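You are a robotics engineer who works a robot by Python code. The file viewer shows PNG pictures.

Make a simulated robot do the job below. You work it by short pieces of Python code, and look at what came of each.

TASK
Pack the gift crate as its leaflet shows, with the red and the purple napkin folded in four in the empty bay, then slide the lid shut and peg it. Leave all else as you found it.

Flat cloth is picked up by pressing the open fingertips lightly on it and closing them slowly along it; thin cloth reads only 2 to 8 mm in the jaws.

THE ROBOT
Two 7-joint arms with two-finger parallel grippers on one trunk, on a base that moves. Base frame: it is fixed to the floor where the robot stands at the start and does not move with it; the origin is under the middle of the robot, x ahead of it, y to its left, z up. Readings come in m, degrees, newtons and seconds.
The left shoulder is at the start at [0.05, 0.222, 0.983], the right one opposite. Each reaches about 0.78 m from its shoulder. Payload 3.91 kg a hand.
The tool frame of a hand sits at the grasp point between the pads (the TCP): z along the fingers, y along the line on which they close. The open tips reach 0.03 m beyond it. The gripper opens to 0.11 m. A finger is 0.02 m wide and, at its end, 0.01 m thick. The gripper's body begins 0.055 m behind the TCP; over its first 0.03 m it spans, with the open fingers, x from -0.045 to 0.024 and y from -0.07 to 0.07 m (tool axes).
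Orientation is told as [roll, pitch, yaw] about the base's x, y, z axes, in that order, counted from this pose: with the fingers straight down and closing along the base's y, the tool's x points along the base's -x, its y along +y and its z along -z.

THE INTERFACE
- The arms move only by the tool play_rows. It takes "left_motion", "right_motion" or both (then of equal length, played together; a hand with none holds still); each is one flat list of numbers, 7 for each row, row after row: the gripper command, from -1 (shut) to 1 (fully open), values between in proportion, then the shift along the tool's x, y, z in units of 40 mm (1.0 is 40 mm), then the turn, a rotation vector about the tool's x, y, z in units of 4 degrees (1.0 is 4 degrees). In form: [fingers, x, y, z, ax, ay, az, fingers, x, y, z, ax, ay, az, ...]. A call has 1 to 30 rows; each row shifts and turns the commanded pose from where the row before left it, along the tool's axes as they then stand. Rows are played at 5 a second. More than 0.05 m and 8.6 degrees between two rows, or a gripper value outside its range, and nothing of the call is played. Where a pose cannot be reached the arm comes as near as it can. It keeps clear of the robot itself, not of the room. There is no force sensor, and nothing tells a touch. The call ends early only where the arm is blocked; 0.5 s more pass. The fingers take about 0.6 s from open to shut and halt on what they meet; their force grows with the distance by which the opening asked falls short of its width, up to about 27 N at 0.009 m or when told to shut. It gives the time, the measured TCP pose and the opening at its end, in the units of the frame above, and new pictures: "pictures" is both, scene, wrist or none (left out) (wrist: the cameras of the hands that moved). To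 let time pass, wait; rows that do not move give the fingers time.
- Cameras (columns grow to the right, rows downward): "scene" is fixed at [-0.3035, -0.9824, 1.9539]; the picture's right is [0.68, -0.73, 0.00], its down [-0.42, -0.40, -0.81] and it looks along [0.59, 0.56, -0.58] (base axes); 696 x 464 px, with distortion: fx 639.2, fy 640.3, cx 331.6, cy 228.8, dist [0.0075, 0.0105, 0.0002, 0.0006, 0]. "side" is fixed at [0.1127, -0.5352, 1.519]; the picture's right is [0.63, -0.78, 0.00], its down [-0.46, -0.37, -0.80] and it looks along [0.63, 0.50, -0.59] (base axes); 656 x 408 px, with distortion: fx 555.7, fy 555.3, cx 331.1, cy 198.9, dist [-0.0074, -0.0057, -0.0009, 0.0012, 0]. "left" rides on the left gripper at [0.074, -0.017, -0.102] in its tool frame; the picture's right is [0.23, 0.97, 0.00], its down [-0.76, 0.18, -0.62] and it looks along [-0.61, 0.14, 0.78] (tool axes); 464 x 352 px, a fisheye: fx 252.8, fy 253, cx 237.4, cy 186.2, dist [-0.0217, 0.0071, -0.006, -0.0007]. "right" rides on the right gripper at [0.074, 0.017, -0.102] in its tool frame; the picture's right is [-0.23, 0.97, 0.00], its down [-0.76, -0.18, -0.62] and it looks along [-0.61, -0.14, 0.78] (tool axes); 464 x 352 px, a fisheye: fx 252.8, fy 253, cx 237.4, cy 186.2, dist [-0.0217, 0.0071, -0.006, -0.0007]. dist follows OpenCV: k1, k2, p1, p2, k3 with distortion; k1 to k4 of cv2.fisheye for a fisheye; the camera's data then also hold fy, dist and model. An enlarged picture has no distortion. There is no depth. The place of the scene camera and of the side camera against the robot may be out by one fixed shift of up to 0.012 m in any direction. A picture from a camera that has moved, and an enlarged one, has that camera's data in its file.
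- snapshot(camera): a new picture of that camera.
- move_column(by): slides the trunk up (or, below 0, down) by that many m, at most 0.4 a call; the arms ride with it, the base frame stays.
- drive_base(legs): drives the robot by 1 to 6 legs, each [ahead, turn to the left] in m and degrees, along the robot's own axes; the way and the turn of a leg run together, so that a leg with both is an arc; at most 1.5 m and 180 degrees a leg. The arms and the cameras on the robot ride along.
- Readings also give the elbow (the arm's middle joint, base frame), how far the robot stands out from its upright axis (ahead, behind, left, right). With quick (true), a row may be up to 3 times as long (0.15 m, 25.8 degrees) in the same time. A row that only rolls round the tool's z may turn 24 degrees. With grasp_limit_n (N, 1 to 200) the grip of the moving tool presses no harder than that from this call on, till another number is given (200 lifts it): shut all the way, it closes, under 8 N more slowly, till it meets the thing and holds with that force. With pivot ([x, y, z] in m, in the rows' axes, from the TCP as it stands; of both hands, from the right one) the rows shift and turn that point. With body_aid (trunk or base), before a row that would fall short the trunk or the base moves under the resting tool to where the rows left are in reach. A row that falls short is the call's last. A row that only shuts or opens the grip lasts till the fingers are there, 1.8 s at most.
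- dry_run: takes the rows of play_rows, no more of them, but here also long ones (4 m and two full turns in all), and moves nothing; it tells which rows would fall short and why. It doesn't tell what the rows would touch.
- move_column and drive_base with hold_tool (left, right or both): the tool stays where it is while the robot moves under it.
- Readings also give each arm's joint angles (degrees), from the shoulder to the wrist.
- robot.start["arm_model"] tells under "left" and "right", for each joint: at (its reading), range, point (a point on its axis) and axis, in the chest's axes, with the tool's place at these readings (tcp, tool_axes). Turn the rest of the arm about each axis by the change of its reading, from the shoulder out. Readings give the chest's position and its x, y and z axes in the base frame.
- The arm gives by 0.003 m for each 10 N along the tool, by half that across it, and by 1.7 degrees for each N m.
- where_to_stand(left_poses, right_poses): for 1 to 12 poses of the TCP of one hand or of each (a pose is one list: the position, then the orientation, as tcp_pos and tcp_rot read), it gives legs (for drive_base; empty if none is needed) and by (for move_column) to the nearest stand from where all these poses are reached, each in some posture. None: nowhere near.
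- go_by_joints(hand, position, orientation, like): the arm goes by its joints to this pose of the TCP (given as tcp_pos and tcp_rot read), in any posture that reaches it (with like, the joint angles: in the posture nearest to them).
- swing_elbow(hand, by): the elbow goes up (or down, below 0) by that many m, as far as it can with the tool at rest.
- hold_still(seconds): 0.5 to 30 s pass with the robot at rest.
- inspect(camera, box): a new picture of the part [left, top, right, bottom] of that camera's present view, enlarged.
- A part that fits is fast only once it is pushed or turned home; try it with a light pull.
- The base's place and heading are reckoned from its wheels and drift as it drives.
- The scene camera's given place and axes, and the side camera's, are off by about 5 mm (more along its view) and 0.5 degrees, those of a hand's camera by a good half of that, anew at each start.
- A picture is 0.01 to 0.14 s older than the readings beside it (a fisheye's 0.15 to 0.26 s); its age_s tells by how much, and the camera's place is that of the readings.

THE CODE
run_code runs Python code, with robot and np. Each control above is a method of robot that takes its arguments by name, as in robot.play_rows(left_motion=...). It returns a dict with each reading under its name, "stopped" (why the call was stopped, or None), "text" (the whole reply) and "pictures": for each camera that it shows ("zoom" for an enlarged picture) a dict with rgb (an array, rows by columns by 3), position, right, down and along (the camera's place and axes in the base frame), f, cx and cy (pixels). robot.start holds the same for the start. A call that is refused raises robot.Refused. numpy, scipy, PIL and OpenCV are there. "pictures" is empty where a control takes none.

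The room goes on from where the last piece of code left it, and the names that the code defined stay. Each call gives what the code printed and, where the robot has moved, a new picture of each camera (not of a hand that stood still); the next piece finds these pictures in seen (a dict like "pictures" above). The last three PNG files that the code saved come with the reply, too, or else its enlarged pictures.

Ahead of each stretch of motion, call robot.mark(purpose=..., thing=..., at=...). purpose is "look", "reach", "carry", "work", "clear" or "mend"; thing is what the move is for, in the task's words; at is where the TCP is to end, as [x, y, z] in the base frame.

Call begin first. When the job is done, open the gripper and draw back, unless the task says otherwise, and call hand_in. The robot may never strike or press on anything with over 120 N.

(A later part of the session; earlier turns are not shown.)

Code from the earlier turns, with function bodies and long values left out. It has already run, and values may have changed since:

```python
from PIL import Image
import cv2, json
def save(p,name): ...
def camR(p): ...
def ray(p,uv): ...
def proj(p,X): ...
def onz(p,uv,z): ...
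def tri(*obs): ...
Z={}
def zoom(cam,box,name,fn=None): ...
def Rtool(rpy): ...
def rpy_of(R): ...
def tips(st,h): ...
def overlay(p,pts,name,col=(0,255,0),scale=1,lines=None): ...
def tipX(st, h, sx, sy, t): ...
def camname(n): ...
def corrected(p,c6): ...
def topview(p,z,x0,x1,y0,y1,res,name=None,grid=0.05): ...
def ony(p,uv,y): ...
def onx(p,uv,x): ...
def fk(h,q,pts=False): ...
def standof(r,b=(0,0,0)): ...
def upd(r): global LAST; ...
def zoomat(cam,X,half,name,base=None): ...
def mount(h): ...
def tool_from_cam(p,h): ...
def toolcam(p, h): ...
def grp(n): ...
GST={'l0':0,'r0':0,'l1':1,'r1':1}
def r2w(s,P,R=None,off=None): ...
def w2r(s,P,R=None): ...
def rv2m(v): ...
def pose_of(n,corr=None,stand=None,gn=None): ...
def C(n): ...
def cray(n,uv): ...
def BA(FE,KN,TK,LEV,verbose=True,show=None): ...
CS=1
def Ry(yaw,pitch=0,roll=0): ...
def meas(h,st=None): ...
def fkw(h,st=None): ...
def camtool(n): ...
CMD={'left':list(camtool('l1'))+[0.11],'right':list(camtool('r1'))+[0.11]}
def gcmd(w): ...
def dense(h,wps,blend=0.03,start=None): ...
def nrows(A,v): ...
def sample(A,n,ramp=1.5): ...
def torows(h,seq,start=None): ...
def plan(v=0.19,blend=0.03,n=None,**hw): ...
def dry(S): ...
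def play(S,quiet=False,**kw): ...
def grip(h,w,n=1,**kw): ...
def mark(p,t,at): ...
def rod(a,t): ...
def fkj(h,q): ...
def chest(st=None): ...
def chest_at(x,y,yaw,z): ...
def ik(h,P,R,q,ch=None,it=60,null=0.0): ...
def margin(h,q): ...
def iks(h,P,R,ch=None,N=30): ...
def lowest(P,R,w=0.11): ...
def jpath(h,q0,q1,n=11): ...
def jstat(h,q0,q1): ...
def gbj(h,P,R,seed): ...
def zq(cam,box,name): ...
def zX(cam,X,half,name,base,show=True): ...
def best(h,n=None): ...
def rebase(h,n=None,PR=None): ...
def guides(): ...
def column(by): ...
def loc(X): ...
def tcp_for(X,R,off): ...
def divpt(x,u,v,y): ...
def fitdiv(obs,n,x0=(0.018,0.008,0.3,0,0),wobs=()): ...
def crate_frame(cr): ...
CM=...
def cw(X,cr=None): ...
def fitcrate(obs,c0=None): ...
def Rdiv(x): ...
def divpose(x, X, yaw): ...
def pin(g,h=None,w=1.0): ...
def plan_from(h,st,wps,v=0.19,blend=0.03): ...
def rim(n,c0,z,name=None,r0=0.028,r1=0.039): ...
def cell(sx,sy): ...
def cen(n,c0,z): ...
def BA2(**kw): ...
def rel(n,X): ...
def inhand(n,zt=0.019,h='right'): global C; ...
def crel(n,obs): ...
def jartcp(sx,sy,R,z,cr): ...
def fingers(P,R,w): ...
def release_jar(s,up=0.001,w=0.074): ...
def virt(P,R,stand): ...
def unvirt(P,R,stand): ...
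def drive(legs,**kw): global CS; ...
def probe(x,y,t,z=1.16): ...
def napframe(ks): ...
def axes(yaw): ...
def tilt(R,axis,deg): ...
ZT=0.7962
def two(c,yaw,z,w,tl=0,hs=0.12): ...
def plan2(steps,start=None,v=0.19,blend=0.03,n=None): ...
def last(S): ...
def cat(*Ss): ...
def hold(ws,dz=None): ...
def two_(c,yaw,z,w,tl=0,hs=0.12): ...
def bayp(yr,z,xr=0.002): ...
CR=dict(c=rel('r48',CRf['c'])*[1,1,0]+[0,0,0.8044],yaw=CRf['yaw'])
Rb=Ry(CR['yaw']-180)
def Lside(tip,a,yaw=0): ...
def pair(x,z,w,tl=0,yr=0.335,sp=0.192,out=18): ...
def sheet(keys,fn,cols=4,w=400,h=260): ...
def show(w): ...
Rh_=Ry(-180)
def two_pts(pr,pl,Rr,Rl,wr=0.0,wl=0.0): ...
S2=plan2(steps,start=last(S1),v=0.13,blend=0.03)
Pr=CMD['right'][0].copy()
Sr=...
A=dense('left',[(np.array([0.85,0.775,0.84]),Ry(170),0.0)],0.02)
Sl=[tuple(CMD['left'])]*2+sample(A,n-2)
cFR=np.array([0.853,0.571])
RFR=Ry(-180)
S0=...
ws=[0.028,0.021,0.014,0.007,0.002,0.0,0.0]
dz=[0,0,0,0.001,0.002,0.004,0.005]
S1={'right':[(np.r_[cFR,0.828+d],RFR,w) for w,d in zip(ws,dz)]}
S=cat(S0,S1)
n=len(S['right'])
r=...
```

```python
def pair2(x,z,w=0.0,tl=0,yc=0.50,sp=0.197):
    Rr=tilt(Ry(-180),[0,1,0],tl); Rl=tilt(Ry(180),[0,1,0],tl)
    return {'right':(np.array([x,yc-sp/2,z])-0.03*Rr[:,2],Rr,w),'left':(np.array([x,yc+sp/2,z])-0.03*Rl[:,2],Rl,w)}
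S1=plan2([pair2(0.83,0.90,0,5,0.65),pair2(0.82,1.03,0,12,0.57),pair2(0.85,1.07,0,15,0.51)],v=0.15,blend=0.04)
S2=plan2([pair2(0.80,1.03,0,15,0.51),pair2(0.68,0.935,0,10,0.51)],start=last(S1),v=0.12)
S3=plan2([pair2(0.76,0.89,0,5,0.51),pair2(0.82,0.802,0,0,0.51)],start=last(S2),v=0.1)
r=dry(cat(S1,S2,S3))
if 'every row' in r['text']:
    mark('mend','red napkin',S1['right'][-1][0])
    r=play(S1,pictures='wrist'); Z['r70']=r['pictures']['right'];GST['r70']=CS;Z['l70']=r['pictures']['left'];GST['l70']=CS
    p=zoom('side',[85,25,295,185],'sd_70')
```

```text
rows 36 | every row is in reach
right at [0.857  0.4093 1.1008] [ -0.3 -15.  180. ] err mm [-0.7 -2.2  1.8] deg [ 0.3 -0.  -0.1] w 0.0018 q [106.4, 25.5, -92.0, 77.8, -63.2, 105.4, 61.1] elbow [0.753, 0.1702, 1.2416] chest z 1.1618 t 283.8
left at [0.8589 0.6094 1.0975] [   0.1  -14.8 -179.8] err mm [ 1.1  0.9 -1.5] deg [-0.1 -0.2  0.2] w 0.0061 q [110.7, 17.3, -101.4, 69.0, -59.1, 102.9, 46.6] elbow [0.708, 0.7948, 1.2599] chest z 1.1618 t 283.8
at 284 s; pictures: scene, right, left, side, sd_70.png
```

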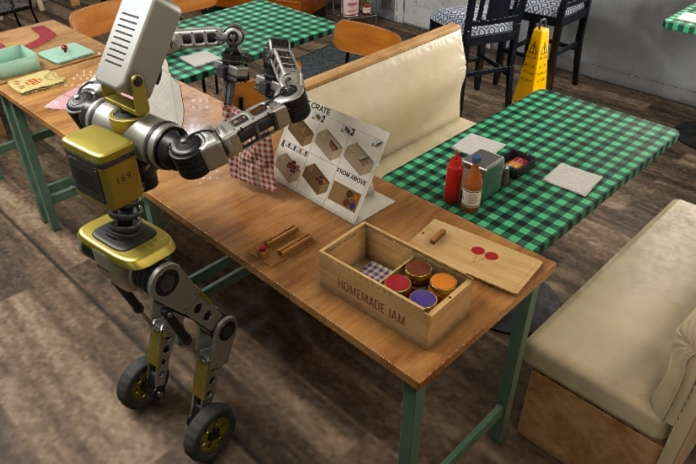

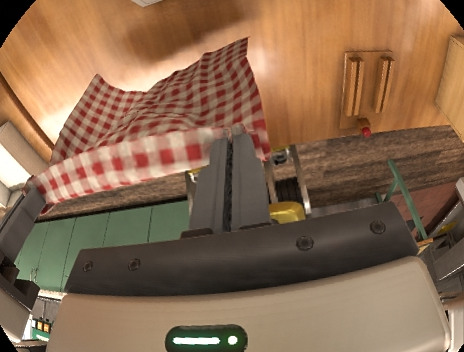

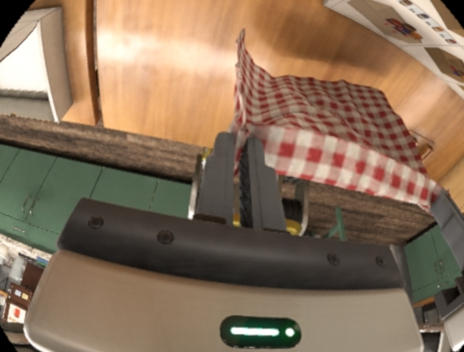

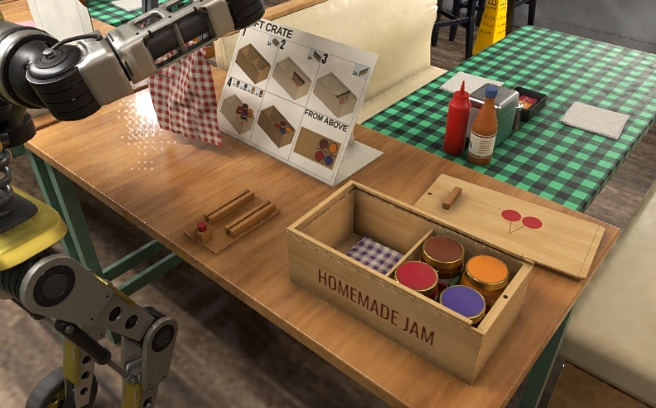

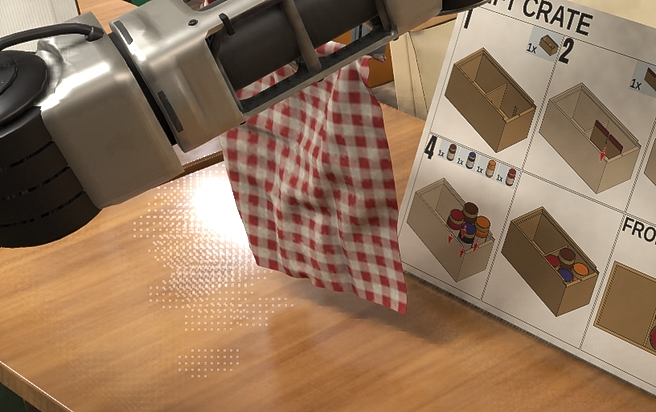

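```python
for h,k in(('right','r70'),('left','l70')):
    Z[k]=robot.snapshot(camera=h)['pictures'][h]; GST[k]=CS
a=cv2.resize(Z['r70']['rgb'][:260,:330],None,fx=2.6,fy=2.6,interpolation=cv2.INTER_CUBIC)
b=cv2.resize(Z['l70']['rgb'][:260,134:],None,fx=2.6,fy=2.6,interpolation=cv2.INTER_CUBIC)
Image.fromarray(np.hstack([a,b])).save('b1.png')
p=zoom('side',[135,35,255,165],'sd_70b'); Image.fromarray(p['rgb']).resize((1312,824),Image.LANCZOS).save('b2.png')
```

```text
at 288 s; pictures: b1.png, sd_70b.png, b2.png
```

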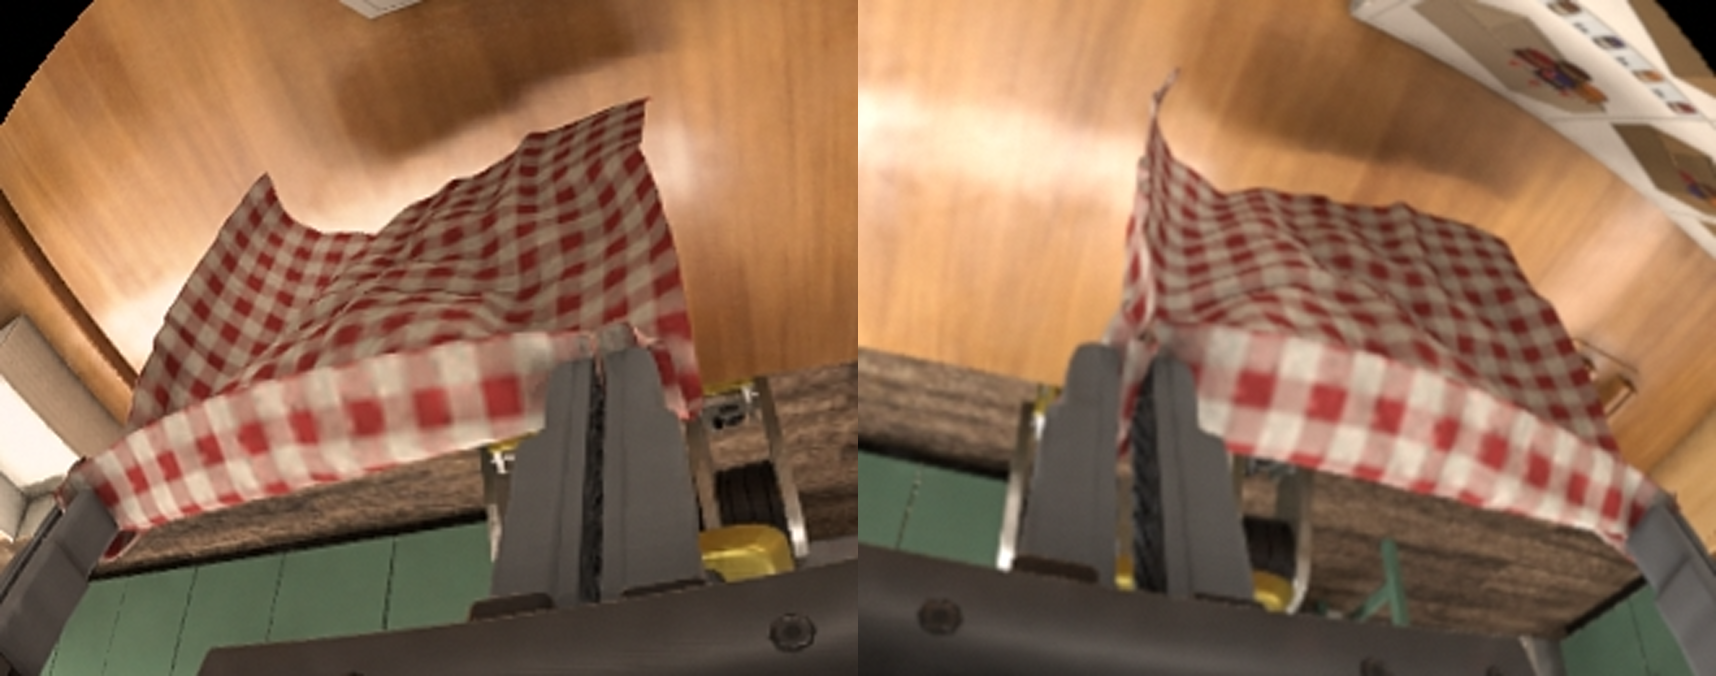

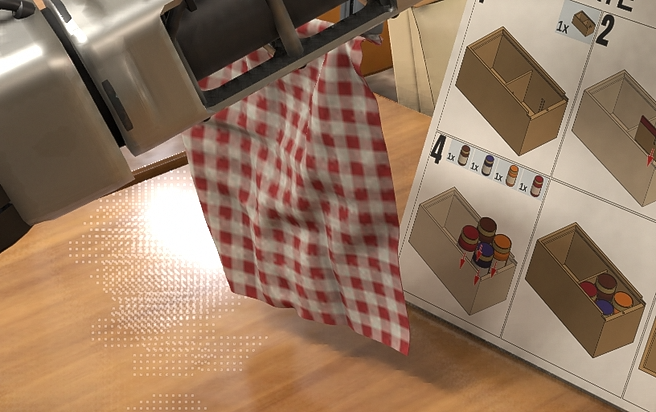

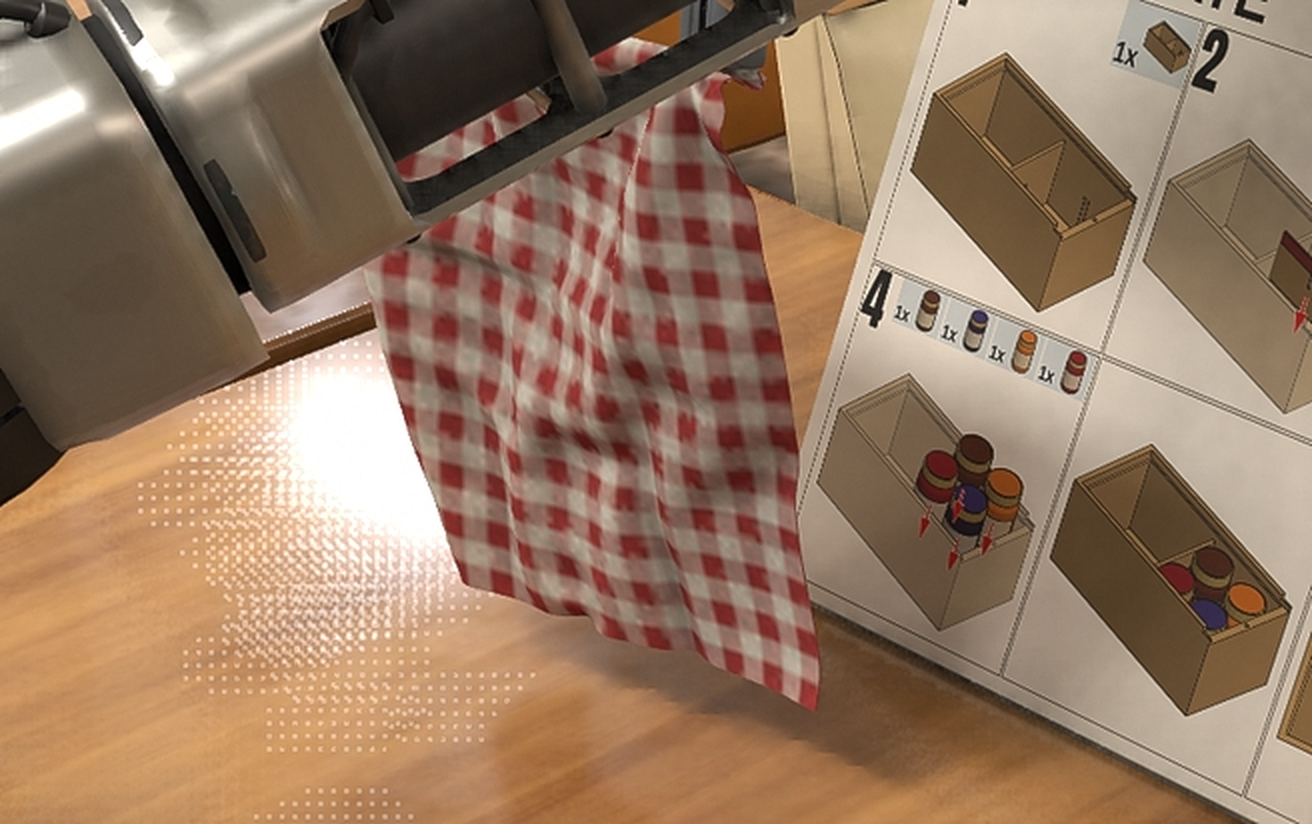

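```python
R_=lambda u,v:(C('r70'),(u/2.6,v/2.6)); L_=lambda u,v:(C('l70'),((u-858)/2.6+134,v/2.6))
print('left corner',tri(R_(267,172),L_(1178,68)))
print('right corner',tri(R_(649,97),L_(1505,241)))
print('bend',tri(R_(370,235),L_(1222,192)))
print('kink',tri(R_(527,133),L_(1402,203)))
```

```text
left corner (array([0.8621, 0.5974, 0.8419]), [0.0024, 0.0024])
right corner (array([0.8344, 0.3808, 0.8501]), [0.0032, 0.0032])
bend (array([0.7991, 0.5552, 0.8472]), [0.0025, 0.0025])
kink (array([0.8251, 0.449 , 0.836 ]), [0.0034, 0.0034])
at 288 s; pictures: none, as the robot has not moved
```

```python
S2=plan2([pair2(0.87,1.045,0,15,0.53),pair2(0.78,0.99,0,14,0.465),pair2(0.665,0.915,0,10,0.44)],v=0.13,blend=0.025)
r=dry(S2)
if 'every row' in r['text']:
    mark('work','red napkin',S2['right'][-1][0])
    r=play(S2,pictures='wrist'); Z['r71']=r['pictures']['right'];GST['r71']=CS;Z['l71']=r['pictures']['left'];GST['l71']=CS
    p=zoom('side',[95,85,295,215],'sd_71')
    a=topview(C('r71'),ZT+0.001,0.62,0.90,0.26,0.66,0.0005); b=topview(C('l71'),ZT+0.001,0.62,0.90,0.26,0.66,0.0005)
    Image.fromarray(np.hstack([a,b])).save('b1.png')
```

```text
rows 14 | every row is in reach
right at [0.67   0.34   0.9466] [ -0.2 -10.2 180. ] err mm [-0.2 -1.5  2.1] deg [ 0.2  0.2 -0.1] w 0.0018 q [94.3, 52.9, -102.3, 136.8, -84.4, 82.1, 87.8] elbow [0.6922, 0.0467, 1.1737] chest z 1.1655 t 291.0
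left at [0.67   0.5356 0.9431] [   0.1  -10.1 -179.6] err mm [-0.2 -2.9 -1.4] deg [-0.1  0.1  0.4] w 0.0061 q [103.1, 19.1, -109.7, 119.9, -75.8, 70.4, 89.6] elbow [0.7136, 0.8053, 1.2241] chest z 1.1655 t 291.0
at 291 s; pictures: scene, right, left, side, sd_71.png, b1.png
```

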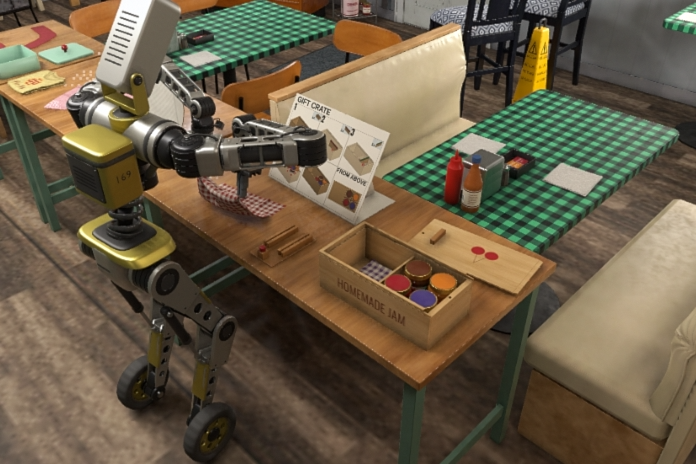

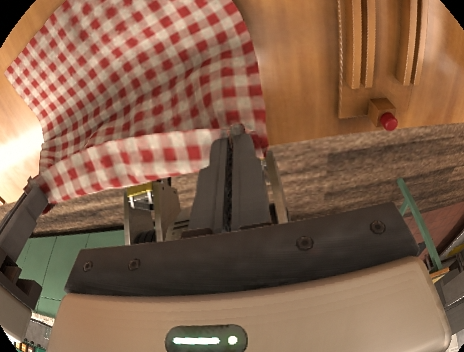

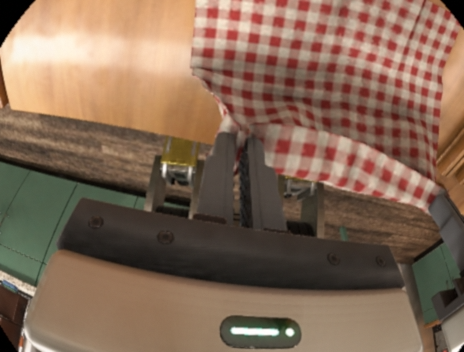

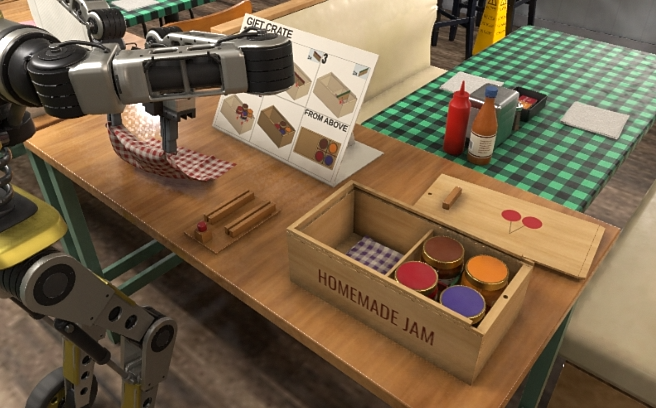

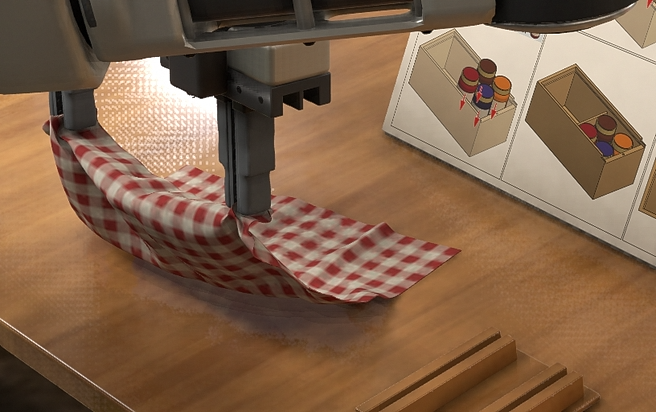

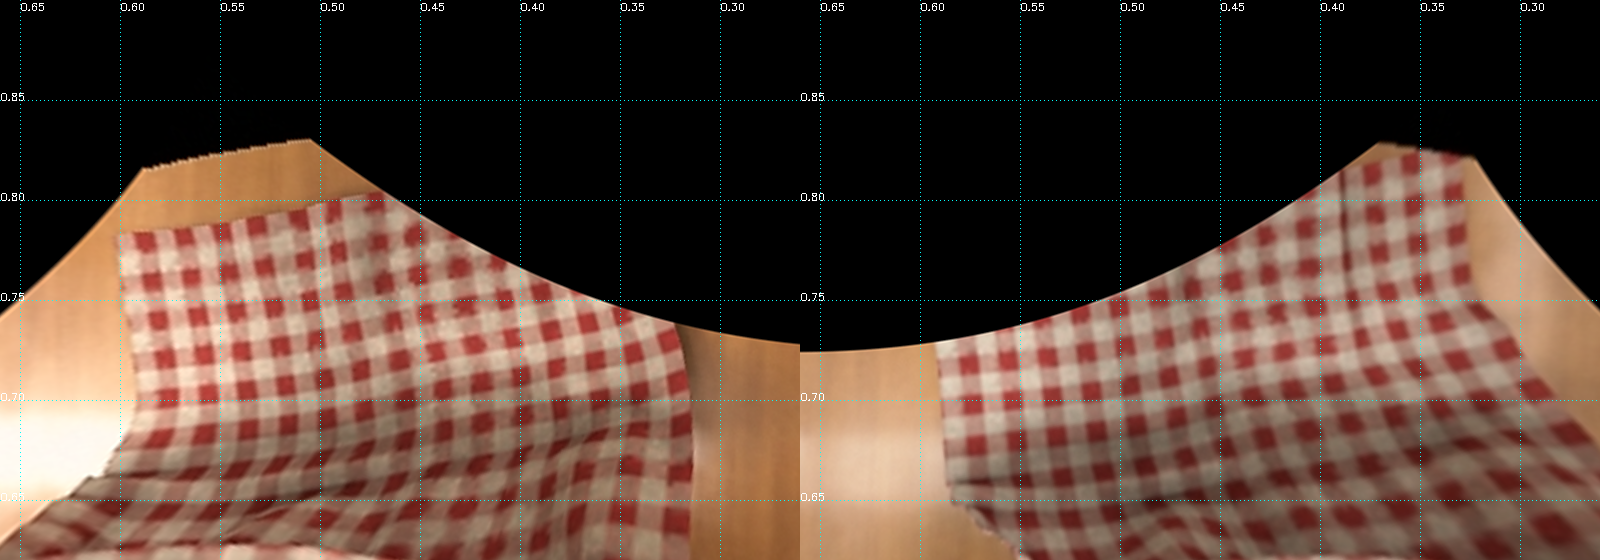

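```python
def pair3(x,y,z,yaw,w=0.0,tl=0,sp=0.197):
    ux,uy=axes(yaw); o={}
    for h,s in(('right',-1),('left',1)):
        R=tilt(Ry(yaw+s*180),uy,tl); o[h]=(np.array([x,y,z])+s*sp/2*uy-0.03*R[:,2],R,w)
    return o
print(np.round(onz(C('sd_71'),(461,250),ZT+0.001),3))
S3=plan2([pair3(0.71,0.452,0.895,5,0,7),pair3(0.765,0.459,0.848,8.4,0,3),pair3(0.787,0.4625,0.808,8.4)],v=0.09,blend=0.025)
r=dry(S3)
if 'every row' in r['text']:
    mark('work','red napkin',S3['right'][-1][0])
    r=play(S3,pictures='wrist'); Z['r72']=r['pictures']['right'];GST['r72']=CS;Z['l72']=r['pictures']['left'];GST['l72']=CS
    p=zoom('side',[95,85,295,215],'sd_72')
    a=topview(C('r72'),ZT+0.004,0.62,0.90,0.26,0.66,0.0005); b=topview(C('l72'),ZT+0.004,0.62,0.90,0.26,0.66,0.0005)
    Image.fromarray(np.hstack([a,b])).save('b1.png')
```

```text
[0.837 0.337 0.797]
rows 12 | every row is in reach
right at [0.804  0.3657 0.8406] [  -0.4    0.1 -171.7] err mm [2.7 0.7 2.6] deg [ 0.4 -0.  -0.1] w 0.0018 q [83.7, 40.2, -107.7, 108.0, -101.9, 70.6, 67.6] elbow [0.7305, 0.0999, 1.1281] chest z 1.1608 t 293.9
left at [0.7738 0.5618 0.8377] [   0.     0.2 -171.3] err mm [ 1.2  1.8 -0.3] deg [ 0.  -0.2  0.3] w 0.0057 q [94.3, 17.4, -120.8, 102.2, -92.5, 60.3, 87.8] elbow [0.7232, 0.7959, 1.1713] chest z 1.1608 t 293.9
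at 294 s; pictures: scene, right, left, side, sd_72.png, b1.png
```

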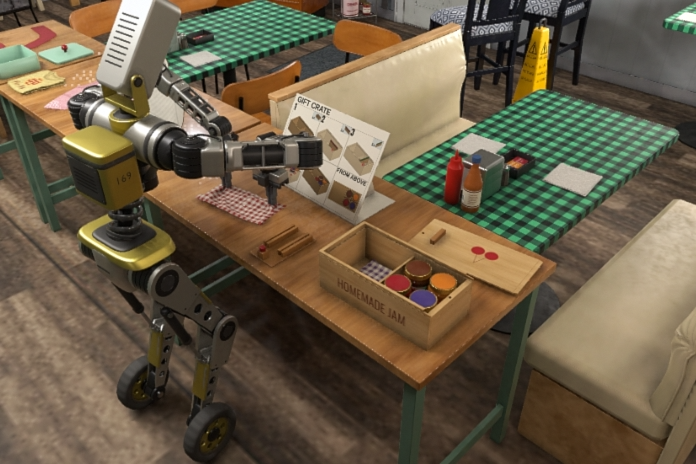

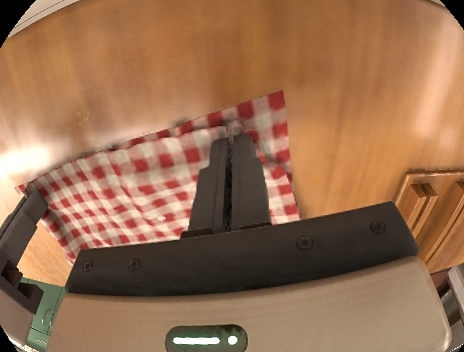

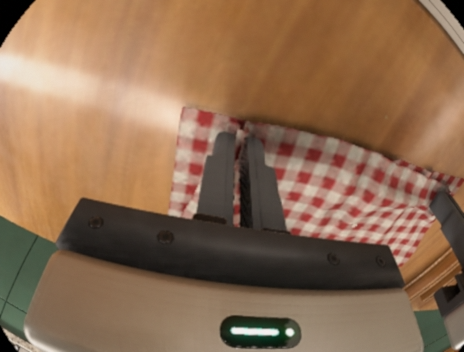

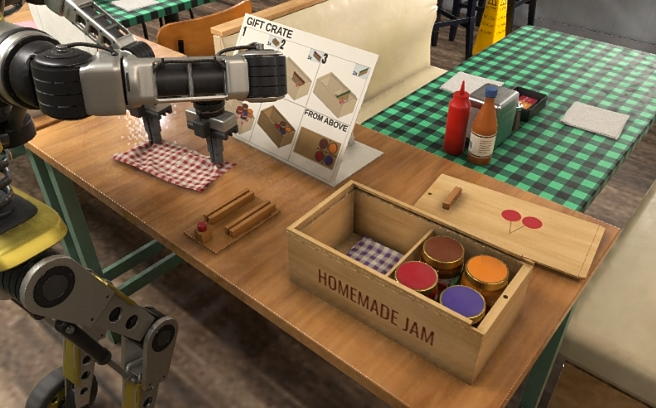

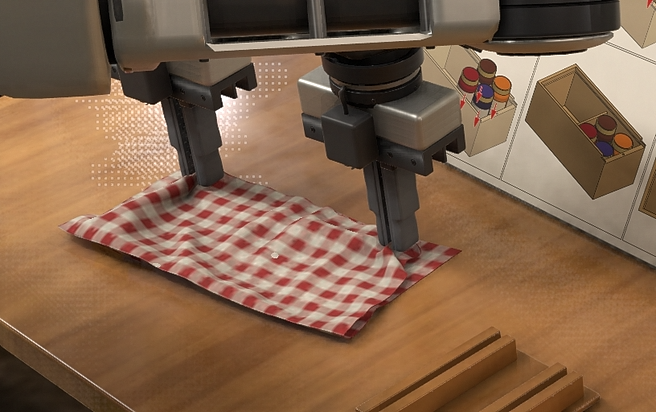

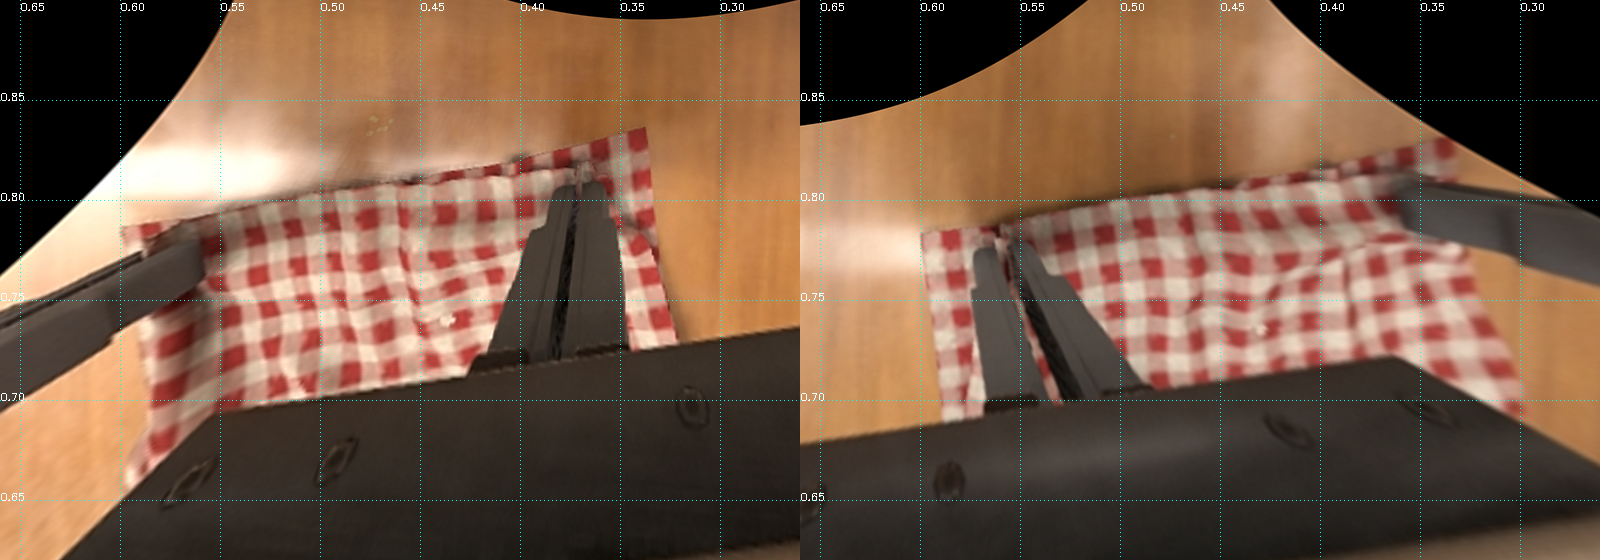

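```python
ux,uy=axes(8.4)
Pr=CMD['right'][0]+0.007*ux+[0,0,0]; Pl=CMD['left'][0].copy(); Rr=CMD['right'][1]; Rl=CMD['left'][1]
Pr[2]=0.8305; Pl[2]=0.8325
rows={'right':[],'left':[]}
for w,dz in [(0,0.002),(0.008,0),(0.018,0),(0.028,0),(0.036,0),(0.036,0.0)]:
    rows['right'].append((Pr-uy*w/2+[0,0,dz],Rr,w)); rows['left'].append((Pl+uy*w/2+[0,0,dz],Rl,w))
S0=rows
cS=np.array([0.742,0.456]); Rp=Ry(9.5-180)
Sr=plan_from('right',S0['right'][-1],[(S0['right'][-1][0]+[0,0,0.05],Rr,0.036),(np.r_[cS+[0.02,-0.01],0.92],Rp,0.056)],v=0.13,blend=0.02)
n=len(Sr)+2
Sr=sample(dense('right',[(S0['right'][-1][0]+[0,0,0.05],Rr,0.036),(np.r_[cS+[0.02,-0.01],0.92],Rp,0.056)],0.02,start=S0['right'][-1]),n)
Sl=sample(dense('left',[(S0['left'][-1][0]+[0,0,0.06],Rl,0.036),(np.array([0.76,0.70,0.97]),Ry(165),0.03)],0.02,start=S0['left'][-1]),n)
S=cat(S0,{'right':Sr,'left':Sl}); r=dry(S)
if 'every row' in r['text']:
    mark('clear','red napkin',S['right'][-1][0])
    r=play(S,pictures='wrist'); Z['r73']=r['pictures']['right'];GST['r73']=CS;Z['l73']=r['pictures']['left'];GST['l73']=CS
    p=zoom('side',[100,115,260,215],'sd_73')
    a=topview(C('r73'),ZT+0.004,0.62,0.90,0.26,0.66,0.0005); b=topview(C('sd_73'),ZT+0.004,0.62,0.90,0.26,0.66,0.0005)
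    Image.fromarray(np.hstack([a,b])).save('b1.png')
```

```text
rows 16 | every row is in reach
right at [0.7623 0.4469 0.923 ] [  -0.1    0.3 -170.6] err mm [0.3 0.9 3. ] deg [ 0.1 -0.3 -0.1] w 0.0565 q [91.0, 28.5, -101.1, 114.1, -93.9, 79.8, 81.8] elbow [0.7591, 0.1549, 1.1648] chest z 1.1641 t 297.9
left at [0.7595 0.6988 0.9684] [  0.    0.3 165.3] err mm [-0.5 -1.2 -1.6] deg [-0.1 -0.3  0.3] w 0.0304 q [111.9, 48.0, -117.1, 118.2, -82.1, 74.0, 45.7] elbow [0.6227, 0.9257, 1.2341] chest z 1.1641 t 297.9
at 298 s; pictures: scene, right, left, side, sd_73.png, b1.png
```

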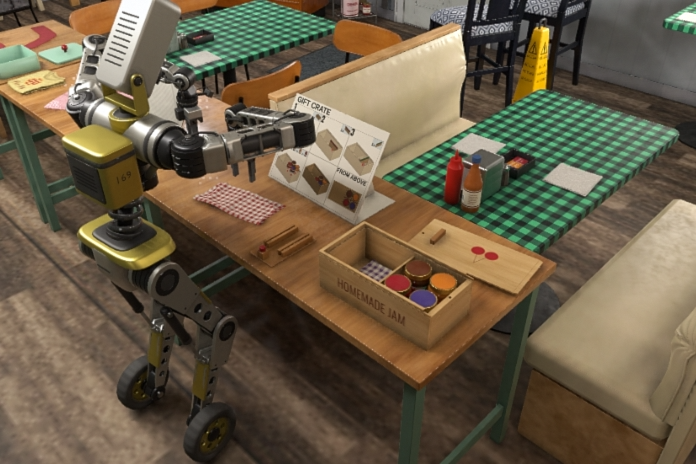

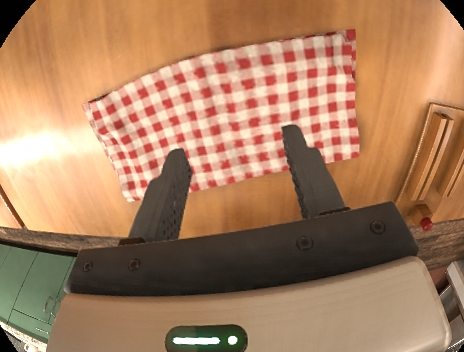

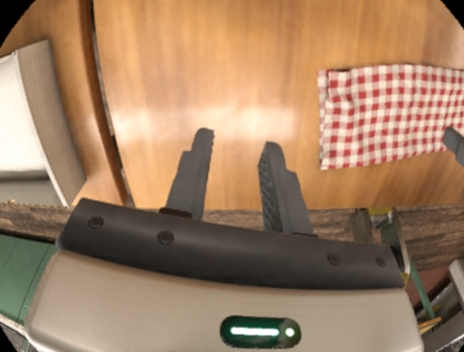

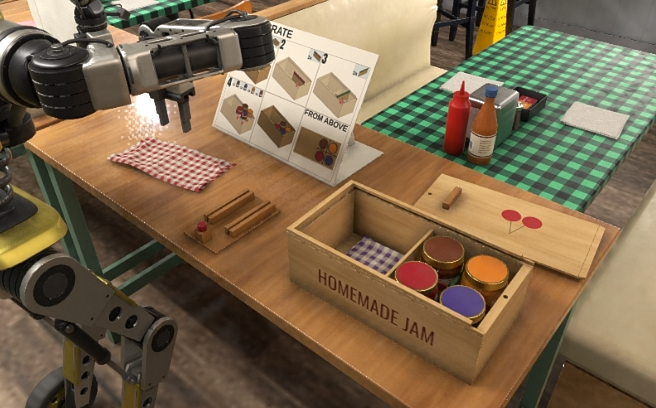

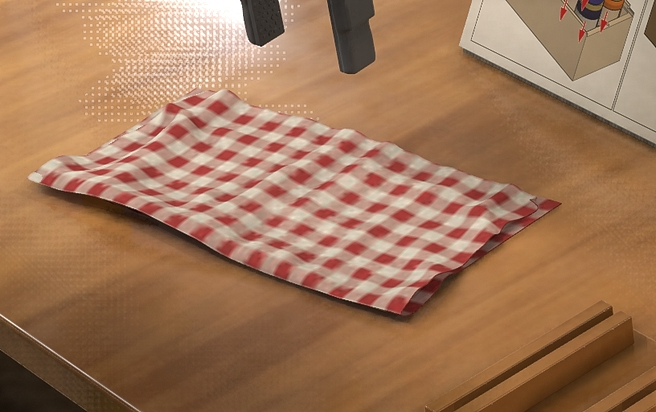

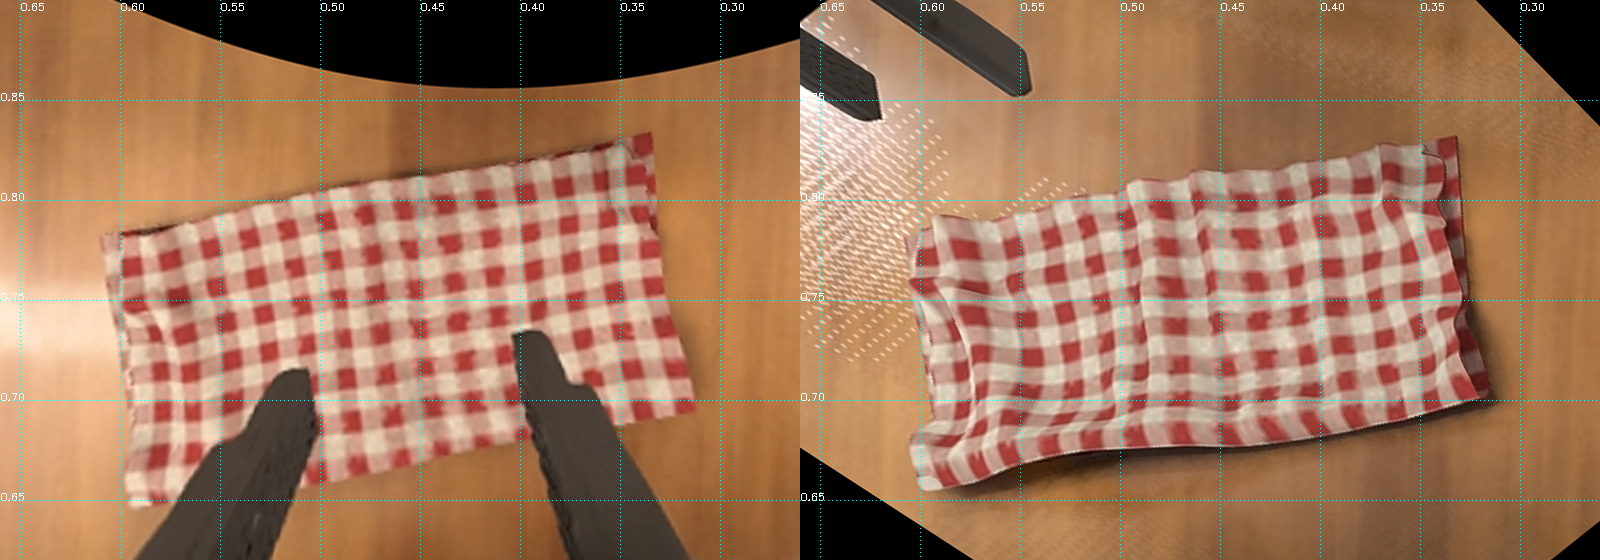

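```python
cS=np.array([0.740,0.461]); Rp=Ry(9-180)
S0=plan(right=[(np.r_[cS,0.86],Rp,0.056),(np.r_[cS,0.828],Rp,0.056)],v=0.12,blend=0.015)
ws=[0.049,0.042,0.035,0.028,0.021,0.014,0.008,0.003,0.0,0.0]; dz=[0,0,0,0,0,0,0.0005,0.001,0.002,0.004]
S1={'right':[(np.r_[cS,0.828+d],Rp,w) for w,d in zip(ws,dz)]}
S=cat(S0,S1); r=dry(S)
if 'every row' in r['text']:
    mark('reach','red napkin',np.r_[cS,0.828])
    r=play(S,pictures='wrist'); Z['r74']=r['pictures']['right'];GST['r74']=CS
    p=zoom('side',[100,115,260,215],'sd_74')
    p=zoom('right',[170,50,300,180],'r74z')
```

```text
rows 16 | every row is in reach
right at [0.7395 0.4613 0.8346] [  -0.3    0.2 -171. ] err mm [-0.5  0.3  2.6] deg [ 0.3 -0.2 -0. ] w 0.0036 q [82.0, 23.3, -108.8, 110.6, -105.3, 72.1, 87.2] elbow [0.7659, 0.1825, 1.1189] chest z 1.1602 t 306.8
at 307 s; pictures: scene, right, side, sd_74.png, r74z.png
```

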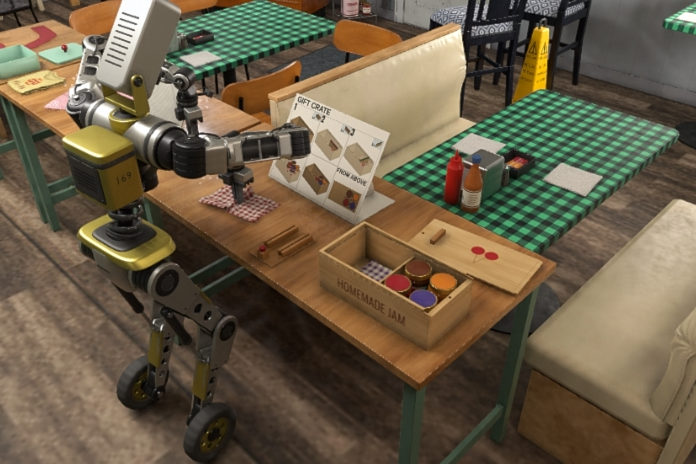

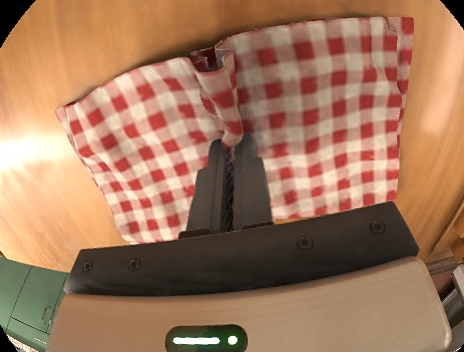

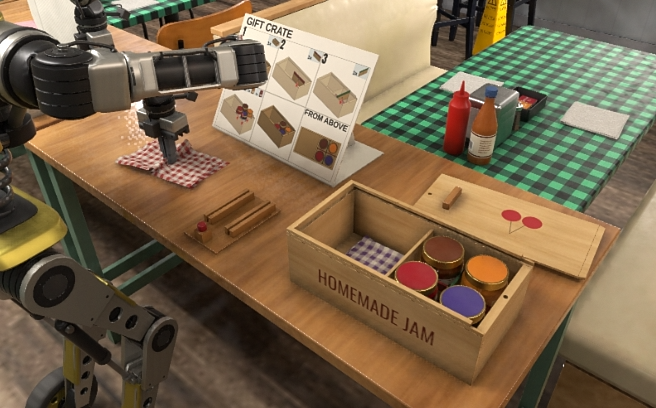

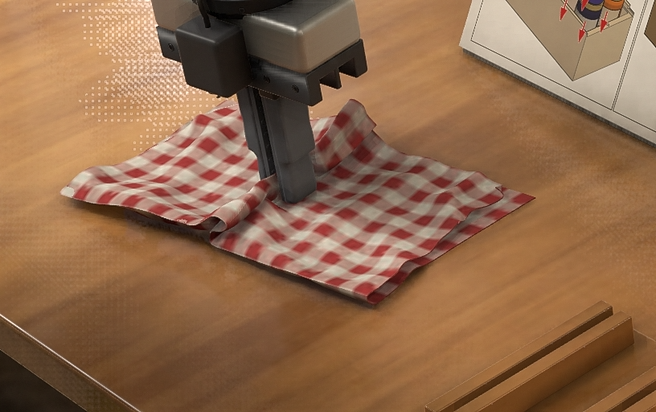

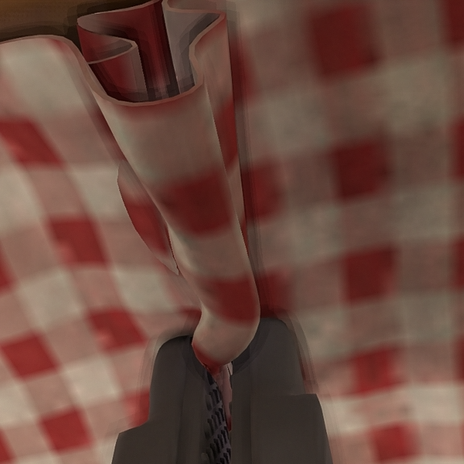

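```python
mark('work','red napkin',np.r_[cS,0.985])
S=plan(right=[(np.r_[cS,0.862],Rp,0.0)],v=0.07)
r=play(S,pictures='wrist'); Z['r75']=r['pictures']['right'];GST['r75']=CS
p=zoom('side',[100,115,260,215],'sd_75')
p=zoom('right',[150,30,320,200],'r75z')
```

```text
right at [0.7399 0.461  0.8647] [  -0.3    0.2 -171. ] err mm [-0.1  0.   2.7] deg [ 0.3 -0.2 -0. ] w 0.0036 q [85.1, 24.4, -106.2, 113.4, -101.8, 74.9, 87.5] elbow [0.7676, 0.1746, 1.1339] chest z 1.1602 t 308.2
at 308 s; pictures: scene, right, side, sd_75.png, r75z.png
```

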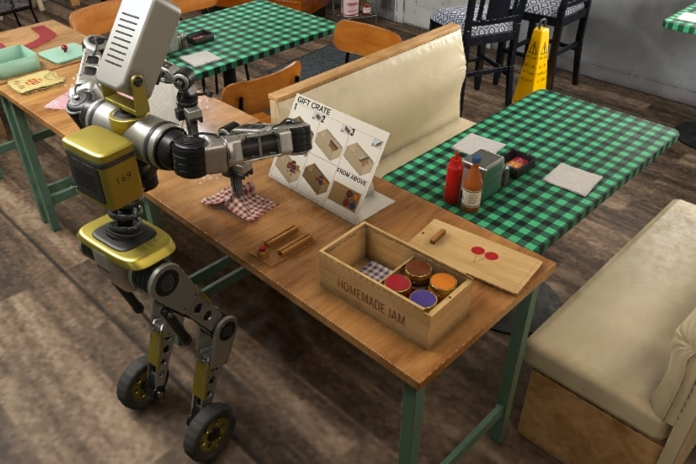

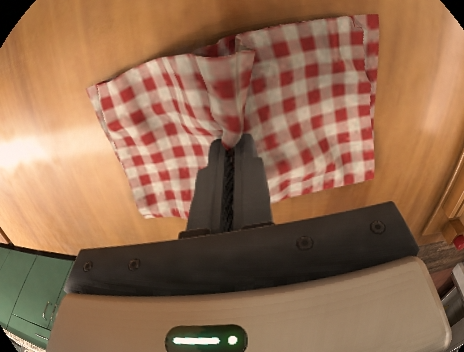

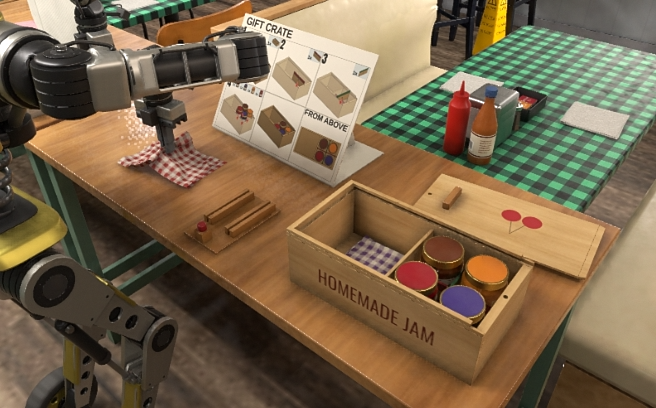

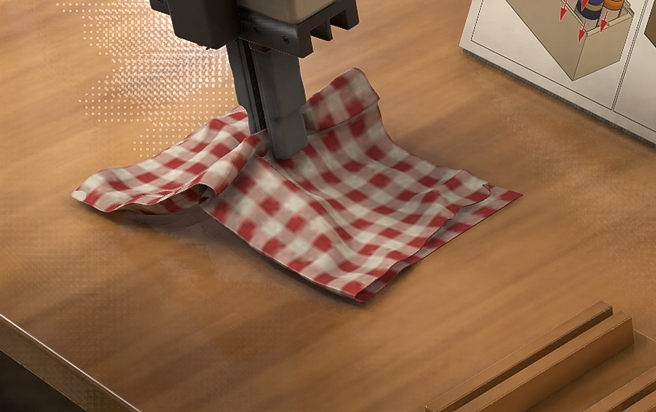

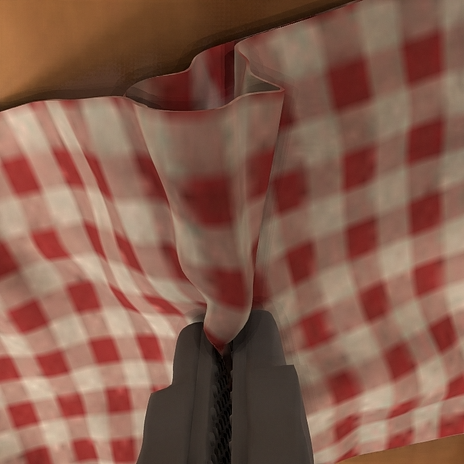

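```python
S=plan(right=[(np.r_[cS,0.985],Rp,0.0)],v=0.09)
r=play(S,pictures='wrist'); Z['r76']=r['pictures']['right'];GST['r76']=CS
p=zoom('side',[115,85,275,205],'sd_76')
p=zoom('right',[150,10,320,180],'r76z')
p=robot.snapshot(camera='left')['pictures']['left']; Z['l76']=p; GST['l76']=CS; save(p,'b1.png')
```

```text
right at [0.7385 0.4606 0.987 ] [  -0.3    0.2 -171. ] err mm [-1.5 -0.4  2. ] deg [ 0.3 -0.2 -0. ] w 0.0036 q [97.5, 26.7, -94.9, 117.7, -84.9, 85.3, 86.9] elbow [0.7615, 0.165, 1.1984] chest z 1.1638 t 310.4
at 311 s; pictures: scene, right, side, sd_76.png, r76z.png, b1.png
```

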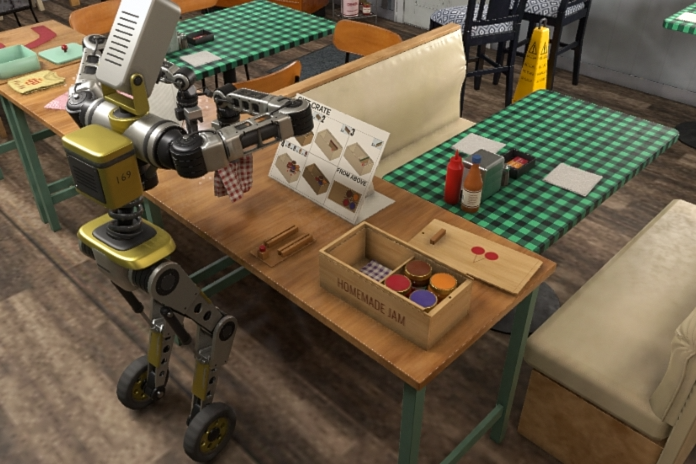

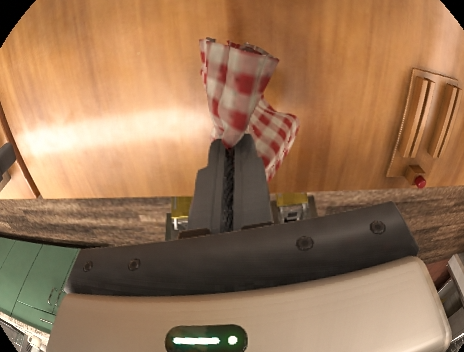

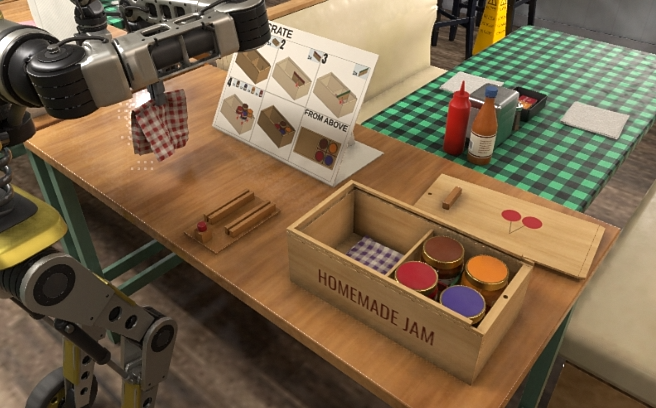

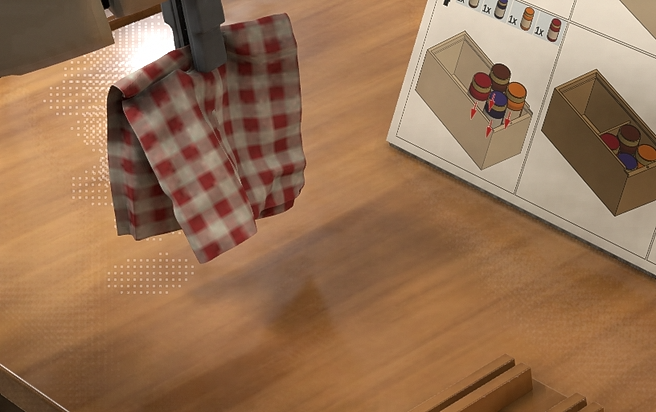

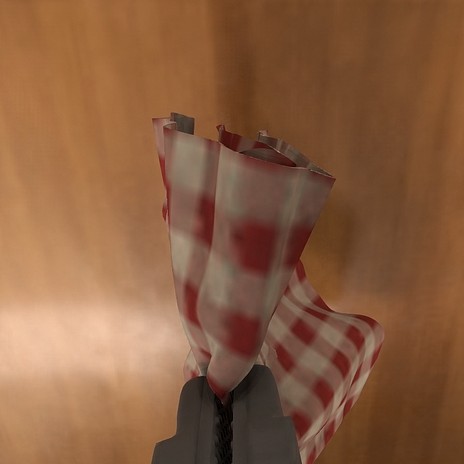

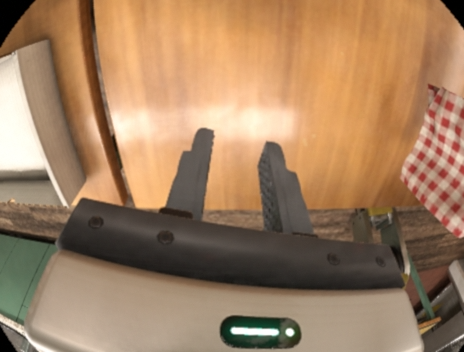

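```python
print(CR,CM)
S=plan(right=[(np.array([0.745,0.22,1.06]),Ry(-176),0.0),(bayp(0.14,1.097),Rb,0.0),(bayp(0.0,1.095),Rb,0.0)],v=0.17,blend=0.05)
S2={'right':plan_from('right',S['right'][-1],[(bayp(-0.01,1.02),Rb,0.0),(bayp(-0.066,0.985),Rb,0.0),(bayp(-0.068,0.968),Rb,0.0),(bayp(0.055,0.872),Rb,0.0)],v=0.1)}
r=dry(cat(S,S2))
if 'every row' in r['text']:
    mark('carry','red napkin',bayp(0.055,0.872))
    r=play(S,pictures='wrist'); Z['r77']=r['pictures']['right'];GST['r77']=CS
    p=zoom('side',[260,110,460,290],'sd_77')
```

```text
{'c': array([ 0.7195, -0.2911,  0.8044]), 'yaw': np.float64(0.3241232574608797)} {'ribN+': array([-0.0823,  0.0041,  0.0532]), 'ribN-': array([-0.0824, -0.0054,  0.0531]), 'ribF+': array([0.0816, 0.0041, 0.053 ]), 'ribF-': array([ 0.0818, -0.0055,  0.0532]), 'ribM+': array([0.0038, 0.0777, 0.0532]), 'footE+': array([ 0.0045, -0.0772, -0.    ]), 'floorNR': array([-0.0822, -0.0789, -0.0001]), 'floorFM': array([0.0831, 0.0776, 0.    ]), 'floorFL': array([ 0.0845,  0.2525, -0.    ]), 'hole': array([-0.0002, -0.0877,  0.1045]), 'crFLt': array([0.0915, 0.2665, 0.1141]), 'midF': array([0.0838, 0.0826, 0.0941]), 'ribE+': array([ 0.0045, -0.0785,  0.0532]), 'cross': array([0.   , 0.   , 0.072]), 'midN_in': array([-0.083 ,  0.079 ,  0.0936]), 'lipF': array([ 0.0828, -0.0772,  0.1141]), 'redM': array([-0.002,  0.079,  0.072]), 'crNLt': array([-0.0915,  0.2665,  0.1141]), 'FLin': array([0.0835, 0.2583, 0.1141])}
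rows 38 | every row is in reach
right at [ 0.7193 -0.121   1.0927] [  -0.3    0.3 -179.4] err mm [-1.2  1.1 -2.3] deg [ 0.3 -0.3  0.3] w 0.0036 q [101.6, 97.7, -75.7, 79.2, -96.4, 114.8, -15.3] elbow [0.482, -0.0419, 1.1609] chest z 1.1625 t 316.2
at 316 s; pictures: scene, right, side, sd_77.png
```

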